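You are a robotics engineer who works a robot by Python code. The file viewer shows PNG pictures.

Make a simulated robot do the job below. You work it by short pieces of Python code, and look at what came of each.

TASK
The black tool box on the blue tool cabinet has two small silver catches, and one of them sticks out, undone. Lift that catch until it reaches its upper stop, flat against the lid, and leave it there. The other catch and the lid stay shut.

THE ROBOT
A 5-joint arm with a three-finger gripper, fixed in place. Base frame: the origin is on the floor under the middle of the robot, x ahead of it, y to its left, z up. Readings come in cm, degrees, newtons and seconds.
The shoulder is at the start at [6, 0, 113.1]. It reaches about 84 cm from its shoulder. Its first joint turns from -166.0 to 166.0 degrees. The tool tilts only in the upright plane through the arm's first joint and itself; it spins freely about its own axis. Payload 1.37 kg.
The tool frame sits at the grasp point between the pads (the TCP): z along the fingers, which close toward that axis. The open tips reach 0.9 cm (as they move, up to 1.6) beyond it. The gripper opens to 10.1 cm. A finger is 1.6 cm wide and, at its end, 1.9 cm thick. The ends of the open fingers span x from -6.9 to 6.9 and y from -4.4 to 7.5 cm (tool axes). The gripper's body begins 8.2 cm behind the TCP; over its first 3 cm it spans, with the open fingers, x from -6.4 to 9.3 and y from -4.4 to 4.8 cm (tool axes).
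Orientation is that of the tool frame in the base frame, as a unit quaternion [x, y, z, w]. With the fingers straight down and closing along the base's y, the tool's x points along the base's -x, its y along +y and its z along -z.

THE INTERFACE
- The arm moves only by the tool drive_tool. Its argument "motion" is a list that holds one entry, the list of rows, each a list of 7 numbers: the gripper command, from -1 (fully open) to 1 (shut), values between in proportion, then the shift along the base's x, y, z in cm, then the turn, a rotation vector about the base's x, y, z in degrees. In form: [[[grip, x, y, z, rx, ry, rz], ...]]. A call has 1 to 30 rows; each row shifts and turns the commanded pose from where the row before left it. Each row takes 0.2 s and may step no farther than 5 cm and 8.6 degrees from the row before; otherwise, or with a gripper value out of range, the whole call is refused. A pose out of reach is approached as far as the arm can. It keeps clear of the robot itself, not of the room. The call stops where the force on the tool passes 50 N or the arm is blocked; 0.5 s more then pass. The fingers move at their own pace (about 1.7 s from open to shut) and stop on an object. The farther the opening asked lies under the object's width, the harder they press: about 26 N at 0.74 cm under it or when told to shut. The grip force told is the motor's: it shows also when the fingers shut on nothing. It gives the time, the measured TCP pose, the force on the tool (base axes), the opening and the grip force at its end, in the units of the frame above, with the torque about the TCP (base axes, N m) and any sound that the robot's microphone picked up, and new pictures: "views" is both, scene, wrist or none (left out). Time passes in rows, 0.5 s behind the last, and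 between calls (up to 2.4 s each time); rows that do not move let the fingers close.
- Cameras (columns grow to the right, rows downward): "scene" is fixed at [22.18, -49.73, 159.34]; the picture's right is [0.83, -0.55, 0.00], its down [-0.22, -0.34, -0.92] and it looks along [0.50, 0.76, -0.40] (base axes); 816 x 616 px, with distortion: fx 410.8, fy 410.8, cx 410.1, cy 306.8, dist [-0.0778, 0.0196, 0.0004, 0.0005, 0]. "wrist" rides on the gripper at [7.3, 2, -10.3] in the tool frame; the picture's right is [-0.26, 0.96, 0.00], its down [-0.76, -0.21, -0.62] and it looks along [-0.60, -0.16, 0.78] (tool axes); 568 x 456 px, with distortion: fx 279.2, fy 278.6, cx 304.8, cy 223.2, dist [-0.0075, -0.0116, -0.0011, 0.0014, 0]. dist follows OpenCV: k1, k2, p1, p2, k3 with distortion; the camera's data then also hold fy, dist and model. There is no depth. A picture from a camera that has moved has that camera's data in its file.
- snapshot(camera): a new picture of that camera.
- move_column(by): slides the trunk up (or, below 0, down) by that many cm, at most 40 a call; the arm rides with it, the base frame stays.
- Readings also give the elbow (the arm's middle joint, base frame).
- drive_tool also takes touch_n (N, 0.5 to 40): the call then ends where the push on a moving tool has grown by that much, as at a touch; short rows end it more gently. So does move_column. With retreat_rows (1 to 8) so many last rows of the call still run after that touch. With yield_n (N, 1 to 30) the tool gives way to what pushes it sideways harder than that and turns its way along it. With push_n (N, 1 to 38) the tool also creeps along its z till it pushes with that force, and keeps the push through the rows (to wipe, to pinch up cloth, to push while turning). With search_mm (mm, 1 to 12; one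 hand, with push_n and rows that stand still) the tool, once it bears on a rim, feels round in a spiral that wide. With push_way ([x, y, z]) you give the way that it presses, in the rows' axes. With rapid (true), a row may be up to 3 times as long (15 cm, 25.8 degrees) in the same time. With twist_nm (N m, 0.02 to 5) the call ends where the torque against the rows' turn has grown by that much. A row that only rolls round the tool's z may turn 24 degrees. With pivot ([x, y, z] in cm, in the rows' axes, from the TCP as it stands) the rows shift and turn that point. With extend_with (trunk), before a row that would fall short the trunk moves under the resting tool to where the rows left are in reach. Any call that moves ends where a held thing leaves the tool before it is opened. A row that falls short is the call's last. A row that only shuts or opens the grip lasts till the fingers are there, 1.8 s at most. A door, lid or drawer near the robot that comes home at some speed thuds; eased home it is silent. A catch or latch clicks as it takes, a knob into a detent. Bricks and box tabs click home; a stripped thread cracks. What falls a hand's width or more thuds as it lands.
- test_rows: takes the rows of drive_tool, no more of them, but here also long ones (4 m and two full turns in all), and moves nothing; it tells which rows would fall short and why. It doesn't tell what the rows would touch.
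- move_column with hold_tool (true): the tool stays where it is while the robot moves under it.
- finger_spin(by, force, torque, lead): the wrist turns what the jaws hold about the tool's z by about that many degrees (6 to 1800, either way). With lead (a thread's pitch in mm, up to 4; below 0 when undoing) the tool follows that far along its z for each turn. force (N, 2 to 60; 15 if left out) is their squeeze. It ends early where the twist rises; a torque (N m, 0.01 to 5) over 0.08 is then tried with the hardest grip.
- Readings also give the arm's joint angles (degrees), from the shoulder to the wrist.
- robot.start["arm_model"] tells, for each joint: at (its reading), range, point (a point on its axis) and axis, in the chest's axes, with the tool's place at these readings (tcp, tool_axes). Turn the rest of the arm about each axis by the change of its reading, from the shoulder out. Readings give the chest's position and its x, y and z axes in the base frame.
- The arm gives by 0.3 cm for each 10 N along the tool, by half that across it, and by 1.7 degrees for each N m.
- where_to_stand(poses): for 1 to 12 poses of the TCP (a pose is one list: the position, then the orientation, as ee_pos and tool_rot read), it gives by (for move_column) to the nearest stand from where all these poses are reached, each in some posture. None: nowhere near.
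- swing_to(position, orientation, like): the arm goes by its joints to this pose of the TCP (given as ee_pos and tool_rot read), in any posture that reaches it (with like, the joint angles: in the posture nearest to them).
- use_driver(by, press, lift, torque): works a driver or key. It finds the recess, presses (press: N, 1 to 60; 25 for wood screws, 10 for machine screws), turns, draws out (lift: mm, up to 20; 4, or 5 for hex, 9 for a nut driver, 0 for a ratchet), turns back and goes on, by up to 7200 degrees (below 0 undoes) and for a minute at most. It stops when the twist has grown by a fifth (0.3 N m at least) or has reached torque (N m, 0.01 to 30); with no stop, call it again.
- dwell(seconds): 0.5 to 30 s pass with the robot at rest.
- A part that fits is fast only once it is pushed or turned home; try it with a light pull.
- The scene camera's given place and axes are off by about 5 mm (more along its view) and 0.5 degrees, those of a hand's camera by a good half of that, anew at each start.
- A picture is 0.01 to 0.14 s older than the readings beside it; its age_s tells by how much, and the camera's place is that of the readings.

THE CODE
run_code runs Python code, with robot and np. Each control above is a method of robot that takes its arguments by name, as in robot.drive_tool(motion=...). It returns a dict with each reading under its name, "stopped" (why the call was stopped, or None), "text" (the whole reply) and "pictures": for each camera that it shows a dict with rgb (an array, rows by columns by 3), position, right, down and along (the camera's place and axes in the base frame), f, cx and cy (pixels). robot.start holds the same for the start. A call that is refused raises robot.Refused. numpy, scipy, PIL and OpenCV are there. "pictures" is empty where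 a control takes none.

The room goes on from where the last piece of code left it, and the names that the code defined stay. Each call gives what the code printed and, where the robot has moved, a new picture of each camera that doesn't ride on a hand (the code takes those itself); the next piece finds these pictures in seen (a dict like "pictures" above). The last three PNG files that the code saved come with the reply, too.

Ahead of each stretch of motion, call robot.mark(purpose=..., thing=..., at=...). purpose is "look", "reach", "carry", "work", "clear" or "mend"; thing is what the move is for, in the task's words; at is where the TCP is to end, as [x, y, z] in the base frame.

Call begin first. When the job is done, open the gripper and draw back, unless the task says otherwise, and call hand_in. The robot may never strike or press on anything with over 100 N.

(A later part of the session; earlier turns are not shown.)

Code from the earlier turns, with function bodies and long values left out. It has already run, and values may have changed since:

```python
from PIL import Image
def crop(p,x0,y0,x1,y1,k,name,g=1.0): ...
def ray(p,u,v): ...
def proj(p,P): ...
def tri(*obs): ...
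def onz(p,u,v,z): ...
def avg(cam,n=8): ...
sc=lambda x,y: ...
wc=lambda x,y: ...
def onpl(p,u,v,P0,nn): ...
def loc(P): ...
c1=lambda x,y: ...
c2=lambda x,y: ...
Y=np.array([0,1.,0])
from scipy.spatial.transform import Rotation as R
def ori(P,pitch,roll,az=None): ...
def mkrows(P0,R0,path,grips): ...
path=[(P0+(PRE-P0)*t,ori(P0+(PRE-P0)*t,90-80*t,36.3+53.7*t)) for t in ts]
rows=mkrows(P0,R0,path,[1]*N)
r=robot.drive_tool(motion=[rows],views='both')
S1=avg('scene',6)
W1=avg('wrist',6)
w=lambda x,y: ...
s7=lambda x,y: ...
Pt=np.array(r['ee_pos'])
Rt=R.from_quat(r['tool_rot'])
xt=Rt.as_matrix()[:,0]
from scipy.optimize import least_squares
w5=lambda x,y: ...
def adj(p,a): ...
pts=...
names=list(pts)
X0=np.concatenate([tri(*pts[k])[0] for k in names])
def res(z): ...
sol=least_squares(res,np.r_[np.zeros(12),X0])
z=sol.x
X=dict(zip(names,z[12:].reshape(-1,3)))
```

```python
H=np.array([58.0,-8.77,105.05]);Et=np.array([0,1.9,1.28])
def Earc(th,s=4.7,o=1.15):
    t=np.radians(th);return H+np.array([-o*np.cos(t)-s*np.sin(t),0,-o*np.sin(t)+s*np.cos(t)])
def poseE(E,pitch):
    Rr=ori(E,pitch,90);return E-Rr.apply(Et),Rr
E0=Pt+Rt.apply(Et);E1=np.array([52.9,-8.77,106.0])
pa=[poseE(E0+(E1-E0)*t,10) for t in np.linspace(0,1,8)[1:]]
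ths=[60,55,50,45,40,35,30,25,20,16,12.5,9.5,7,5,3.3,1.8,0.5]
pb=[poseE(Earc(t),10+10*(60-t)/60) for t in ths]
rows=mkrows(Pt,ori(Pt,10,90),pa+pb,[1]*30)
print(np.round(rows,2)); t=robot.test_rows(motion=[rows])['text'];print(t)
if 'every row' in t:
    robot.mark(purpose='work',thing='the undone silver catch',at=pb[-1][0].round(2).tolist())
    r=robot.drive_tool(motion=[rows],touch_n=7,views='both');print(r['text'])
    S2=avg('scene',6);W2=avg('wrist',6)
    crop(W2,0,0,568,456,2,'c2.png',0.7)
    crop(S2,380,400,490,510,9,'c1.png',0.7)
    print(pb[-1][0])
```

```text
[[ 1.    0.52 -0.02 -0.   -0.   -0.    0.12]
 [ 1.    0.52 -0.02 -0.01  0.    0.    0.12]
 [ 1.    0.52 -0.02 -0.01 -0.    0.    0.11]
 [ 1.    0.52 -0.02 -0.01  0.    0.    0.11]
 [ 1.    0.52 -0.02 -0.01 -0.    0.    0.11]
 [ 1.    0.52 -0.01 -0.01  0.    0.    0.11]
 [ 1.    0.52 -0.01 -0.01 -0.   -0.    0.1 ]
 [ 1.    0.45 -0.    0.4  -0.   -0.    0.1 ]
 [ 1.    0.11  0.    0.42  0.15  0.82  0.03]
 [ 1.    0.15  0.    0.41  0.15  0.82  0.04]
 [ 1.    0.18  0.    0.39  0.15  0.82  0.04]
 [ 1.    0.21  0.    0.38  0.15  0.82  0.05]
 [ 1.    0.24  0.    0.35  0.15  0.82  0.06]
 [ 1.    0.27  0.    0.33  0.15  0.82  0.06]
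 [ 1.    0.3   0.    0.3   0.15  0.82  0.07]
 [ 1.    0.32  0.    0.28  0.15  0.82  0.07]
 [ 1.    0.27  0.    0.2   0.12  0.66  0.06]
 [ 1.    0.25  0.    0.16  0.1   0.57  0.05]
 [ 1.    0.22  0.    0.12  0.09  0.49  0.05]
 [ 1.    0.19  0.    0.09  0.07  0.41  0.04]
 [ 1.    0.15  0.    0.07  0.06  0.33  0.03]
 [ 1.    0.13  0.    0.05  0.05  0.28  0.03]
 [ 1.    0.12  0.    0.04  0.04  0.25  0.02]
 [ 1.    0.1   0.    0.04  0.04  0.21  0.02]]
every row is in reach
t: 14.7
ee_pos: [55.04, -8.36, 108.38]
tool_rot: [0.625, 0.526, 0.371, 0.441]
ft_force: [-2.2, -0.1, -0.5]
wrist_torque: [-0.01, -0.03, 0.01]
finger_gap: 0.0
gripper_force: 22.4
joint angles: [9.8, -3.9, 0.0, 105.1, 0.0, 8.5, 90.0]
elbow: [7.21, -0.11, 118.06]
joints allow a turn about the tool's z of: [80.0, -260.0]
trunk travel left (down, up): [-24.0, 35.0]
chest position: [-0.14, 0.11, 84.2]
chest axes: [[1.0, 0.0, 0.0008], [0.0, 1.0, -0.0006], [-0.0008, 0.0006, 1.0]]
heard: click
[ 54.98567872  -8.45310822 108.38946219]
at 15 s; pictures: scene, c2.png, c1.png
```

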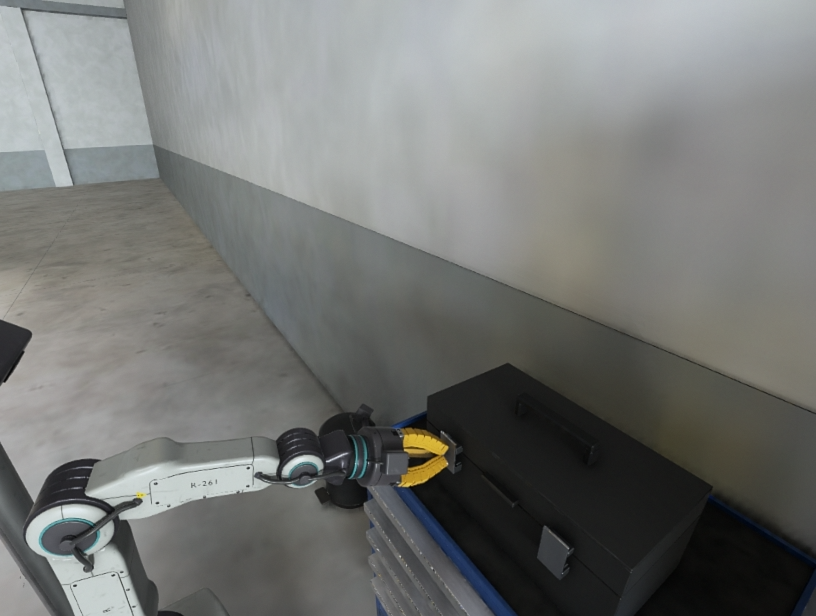

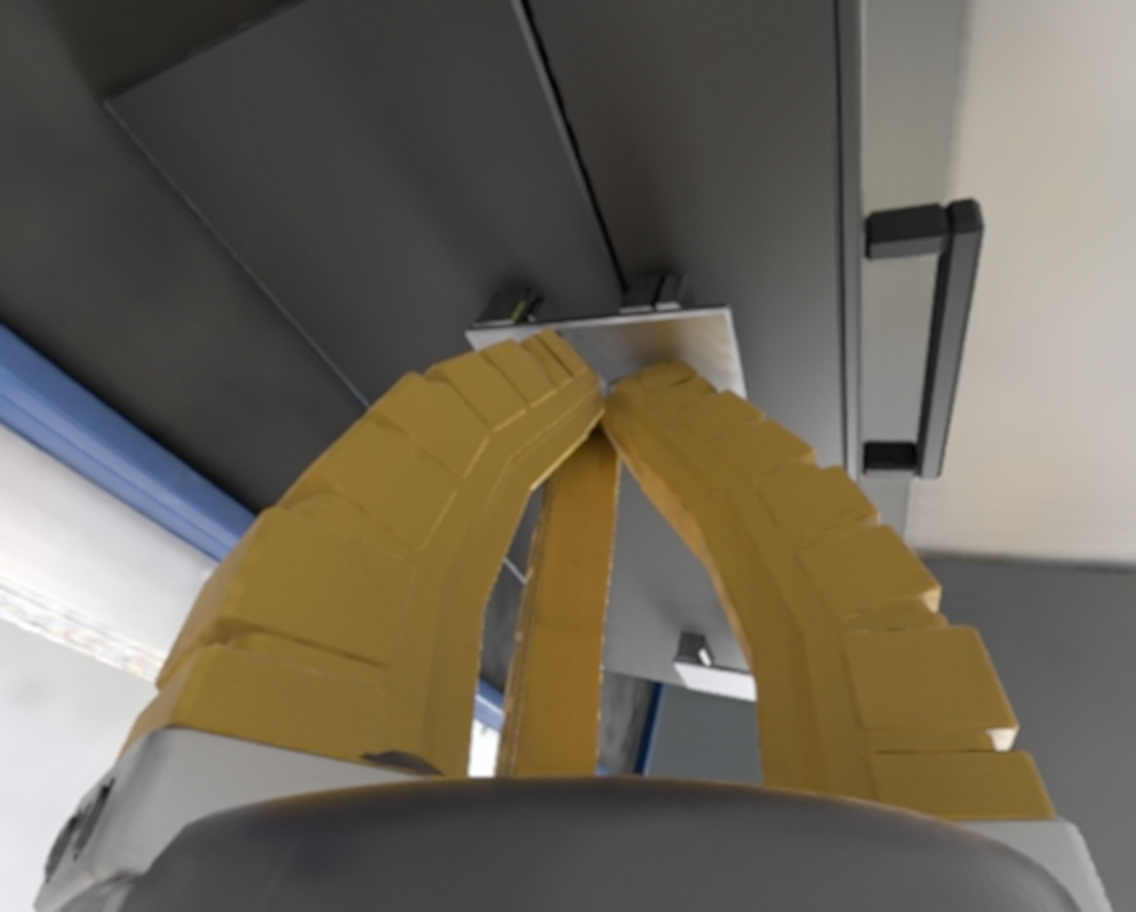

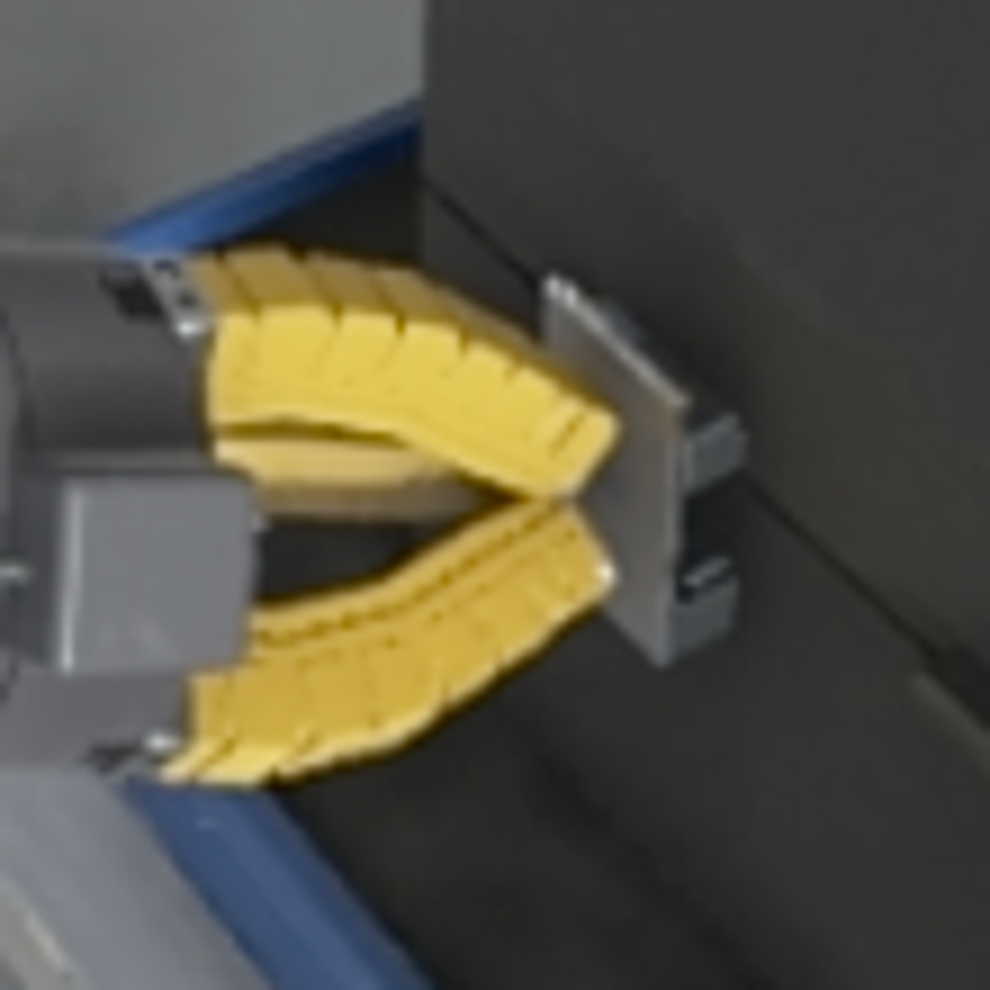

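```python
s9=lambda x,y:(S2,380+x/9-.5,400+y/9-.5)
a=onpl(*s9(678,405),np.array([0,-10.85,0]),Y);b=onpl(*s9(663,667),np.array([0,-10.85,0]),Y)
print(a.round(2),b.round(2),np.degrees(np.arctan2(b[0]-a[0],a[2]-b[2])))
W2a=adj(W2,z[6:12])
a=onpl(W2a,727/2-.5,308/2-.5,np.array([0,-6.78,0]),Y);b=onpl(W2a,466/2-.5,331/2-.5,np.array([0,-6.78,0]),Y)
print(a.round(2),b.round(2),np.degrees(np.arctan2(b[0]-a[0],a[2]-b[2])))
d=np.clip(128+4*(S2['rgb'].mean(2)-S1['rgb'].mean(2)),0,255).astype(np.uint8)
Image.fromarray(d[340:616,340:816]).resize((476*3,276*3),Image.BICUBIC).save('c1.png')
crop(W2,220,115,390,210,7,'c2.png',0.6)
```

```text
[ 56.56 -10.85 112.4 ] [ 56.6  -10.85 105.95] 0.3461915221932388
[ 57.05  -6.78 111.18] [ 57.09  -6.78 104.39] 0.353970610326471
at 15 s; pictures: c1.png, c2.png
```

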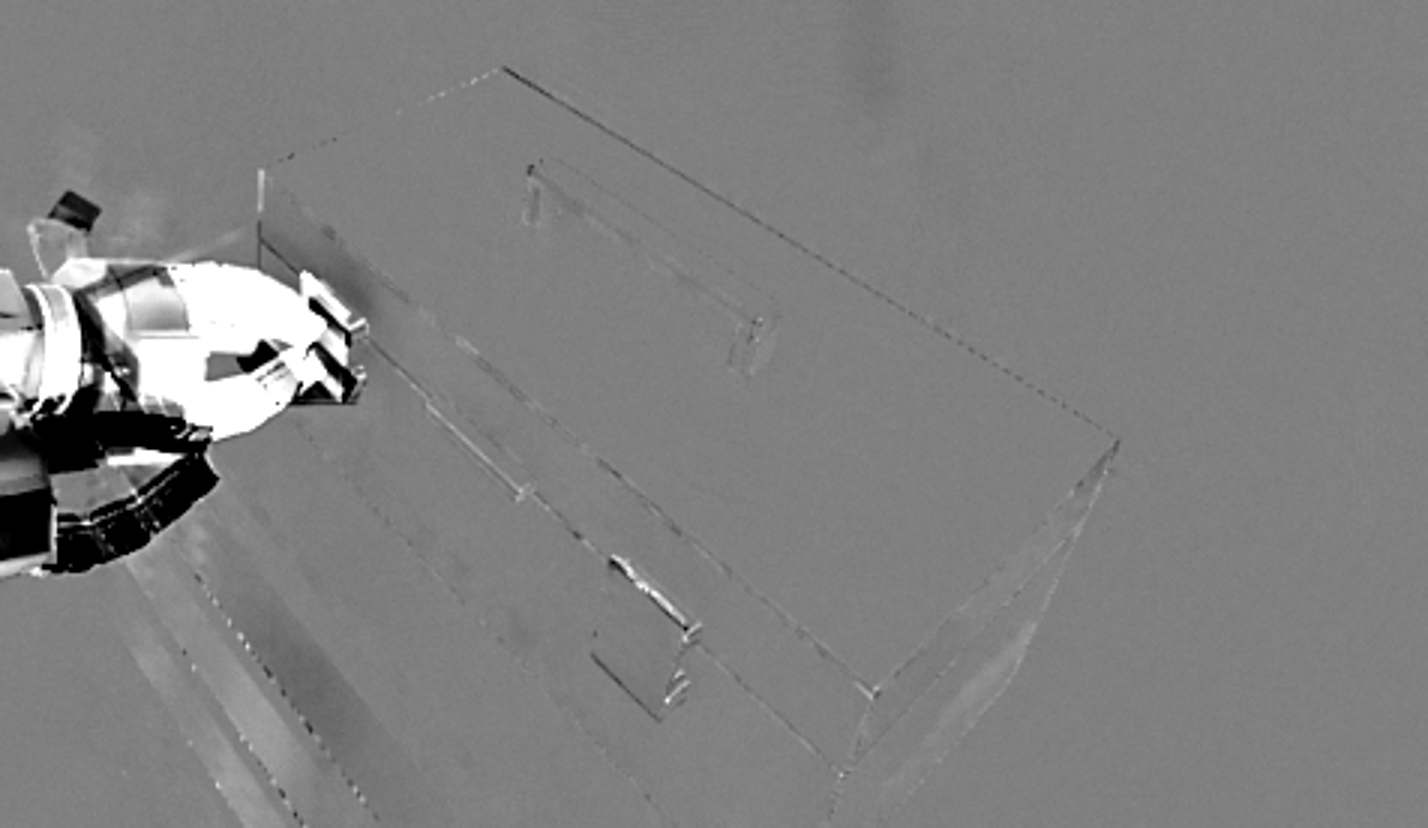

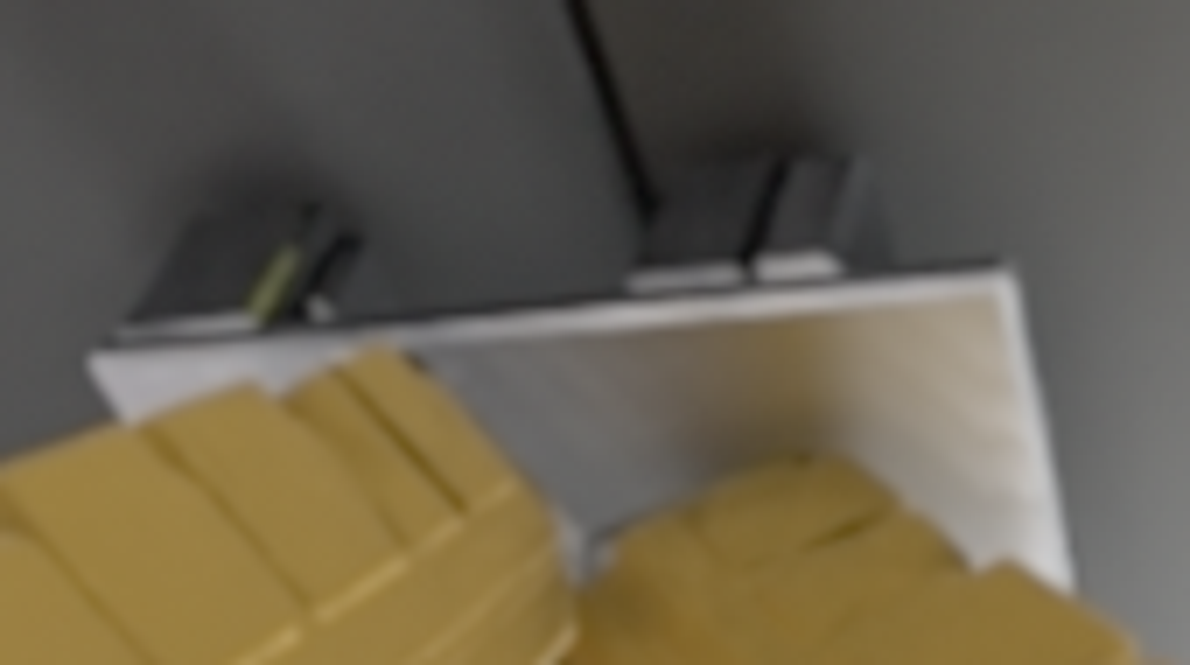

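```python
Pt=np.array(r['ee_pos']);zt_=R.from_quat(r['tool_rot']).as_matrix()[:,2]
st=[.4,.8,1.2,1.3,1.3,1.3,1.2,1.0,.8,.5,.2]
rows=[[1.0 if i<2 else -1.0,*map(float,-zt_*d),0,0,0] for i,d in enumerate(st)]
t=robot.test_rows(motion=[rows])['text'];print(t)
if 'every row' in t:
    robot.mark(purpose='clear',thing='the silver catch',at=(Pt-zt_*sum(st)).round(2).tolist())
    r=robot.drive_tool(motion=[rows],views='both');print(r['text'])
    S3=avg('scene',6);W3=avg('wrist',6)
    crop(W3,0,0,568,456,2,'c2.png',0.7)
    crop(S3,400,400,610,600,5,'c1.png',0.6)
```

```text
every row is in reach
t: 17.2
ee_pos: [45.62, -6.92, 111.81]
tool_rot: [0.628, 0.526, 0.37, 0.439]
ft_force: [0.4, -0.4, 0.3]
wrist_torque: [0.01, -0.01, 0.02]
finger_gap: 9.84
gripper_force: 0.1
joint angles: [9.8, -19.7, 0.0, 111.4, 0.0, 18.2, 90.2]
elbow: [-2.11, 1.62, 117.22]
joints allow a turn about the tool's z of: [80.0, -260.0]
trunk travel left (down, up): [-24.0, 35.0]
chest position: [-0.14, 0.12, 84.2]
chest axes: [[1.0, 0.0, 0.0009], [0.0, 1.0, -0.0007], [-0.0009, 0.0007, 1.0]]
at 17 s; pictures: scene, c2.png, c1.png
```

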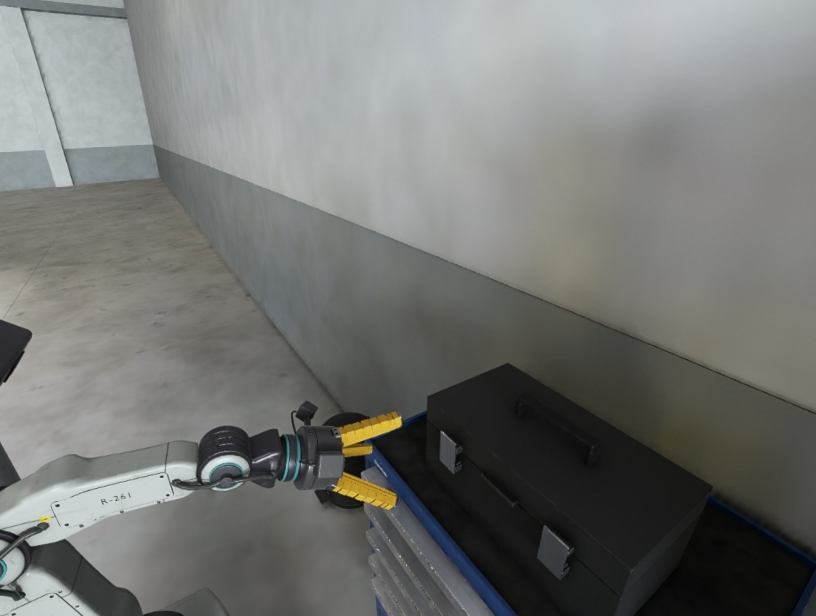

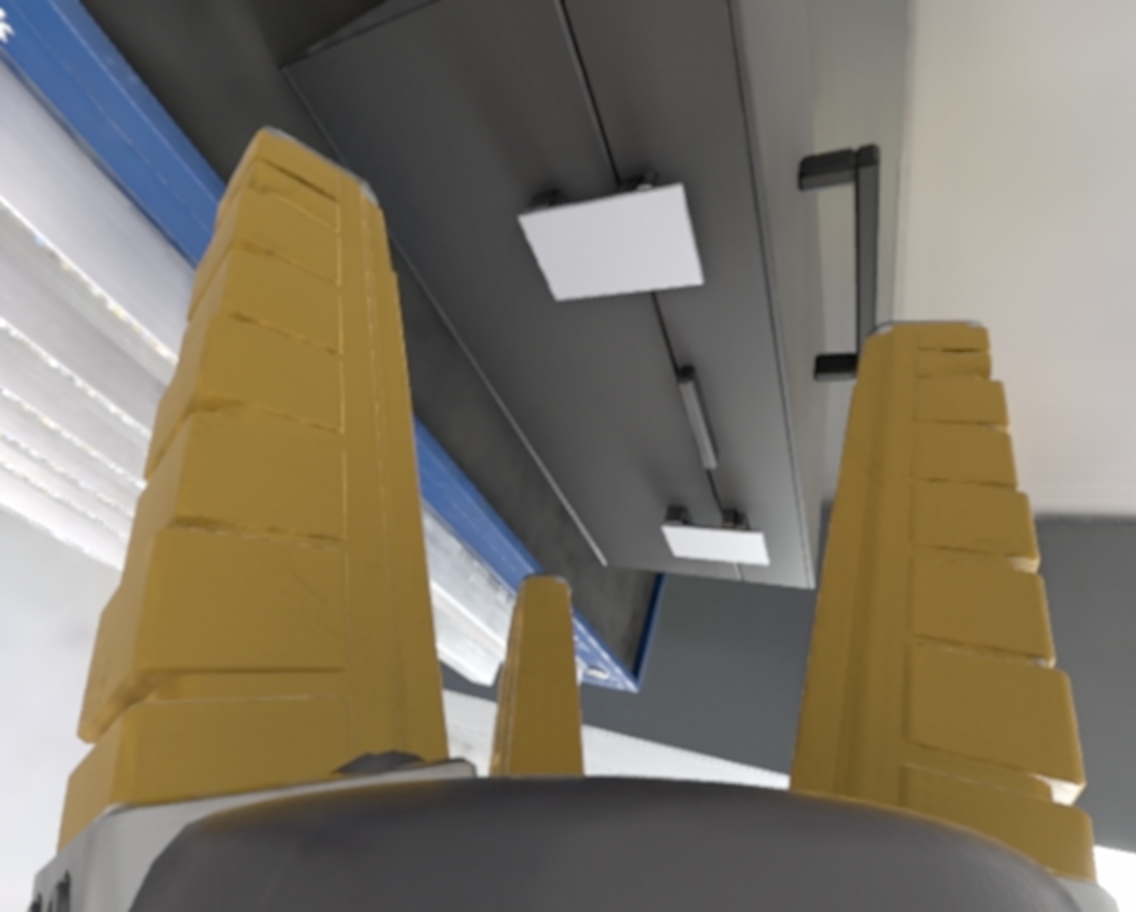

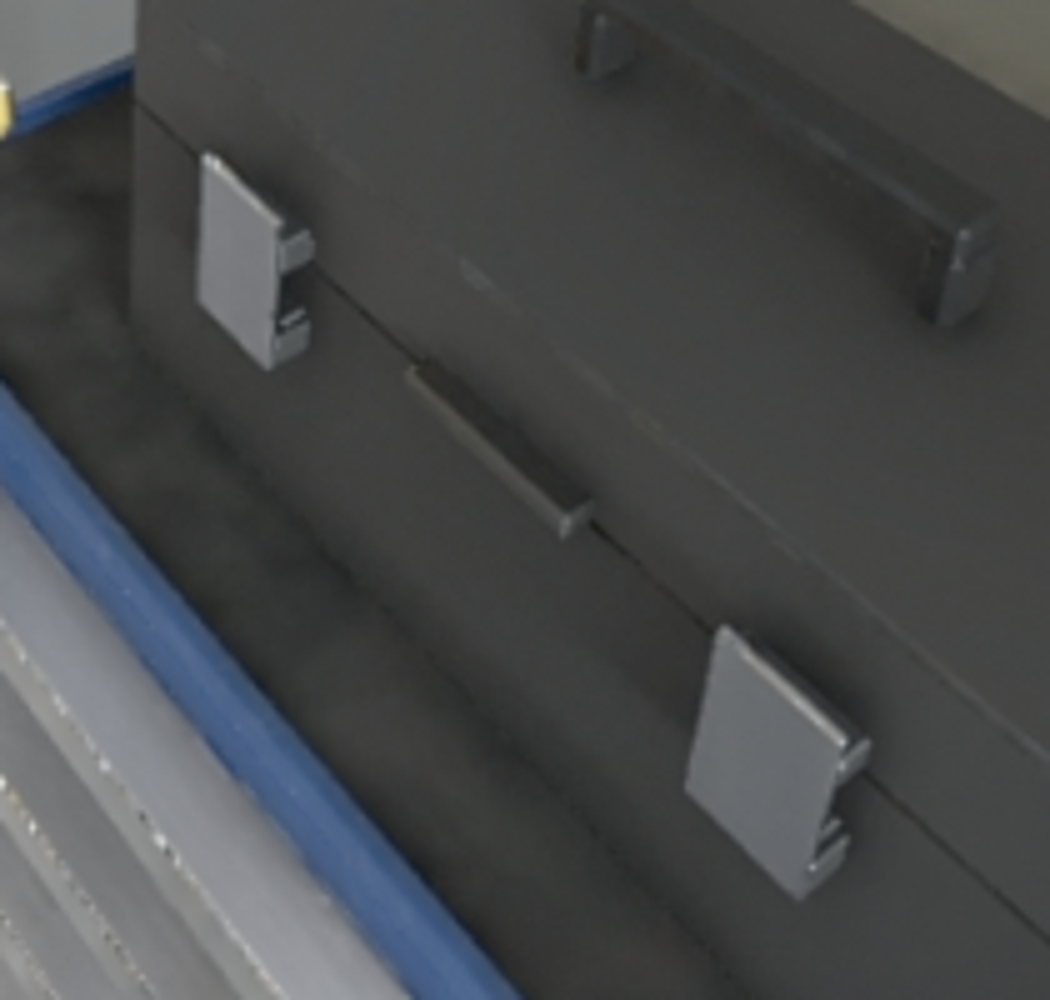

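Request:
hand_in()

```text
Handed in.
```

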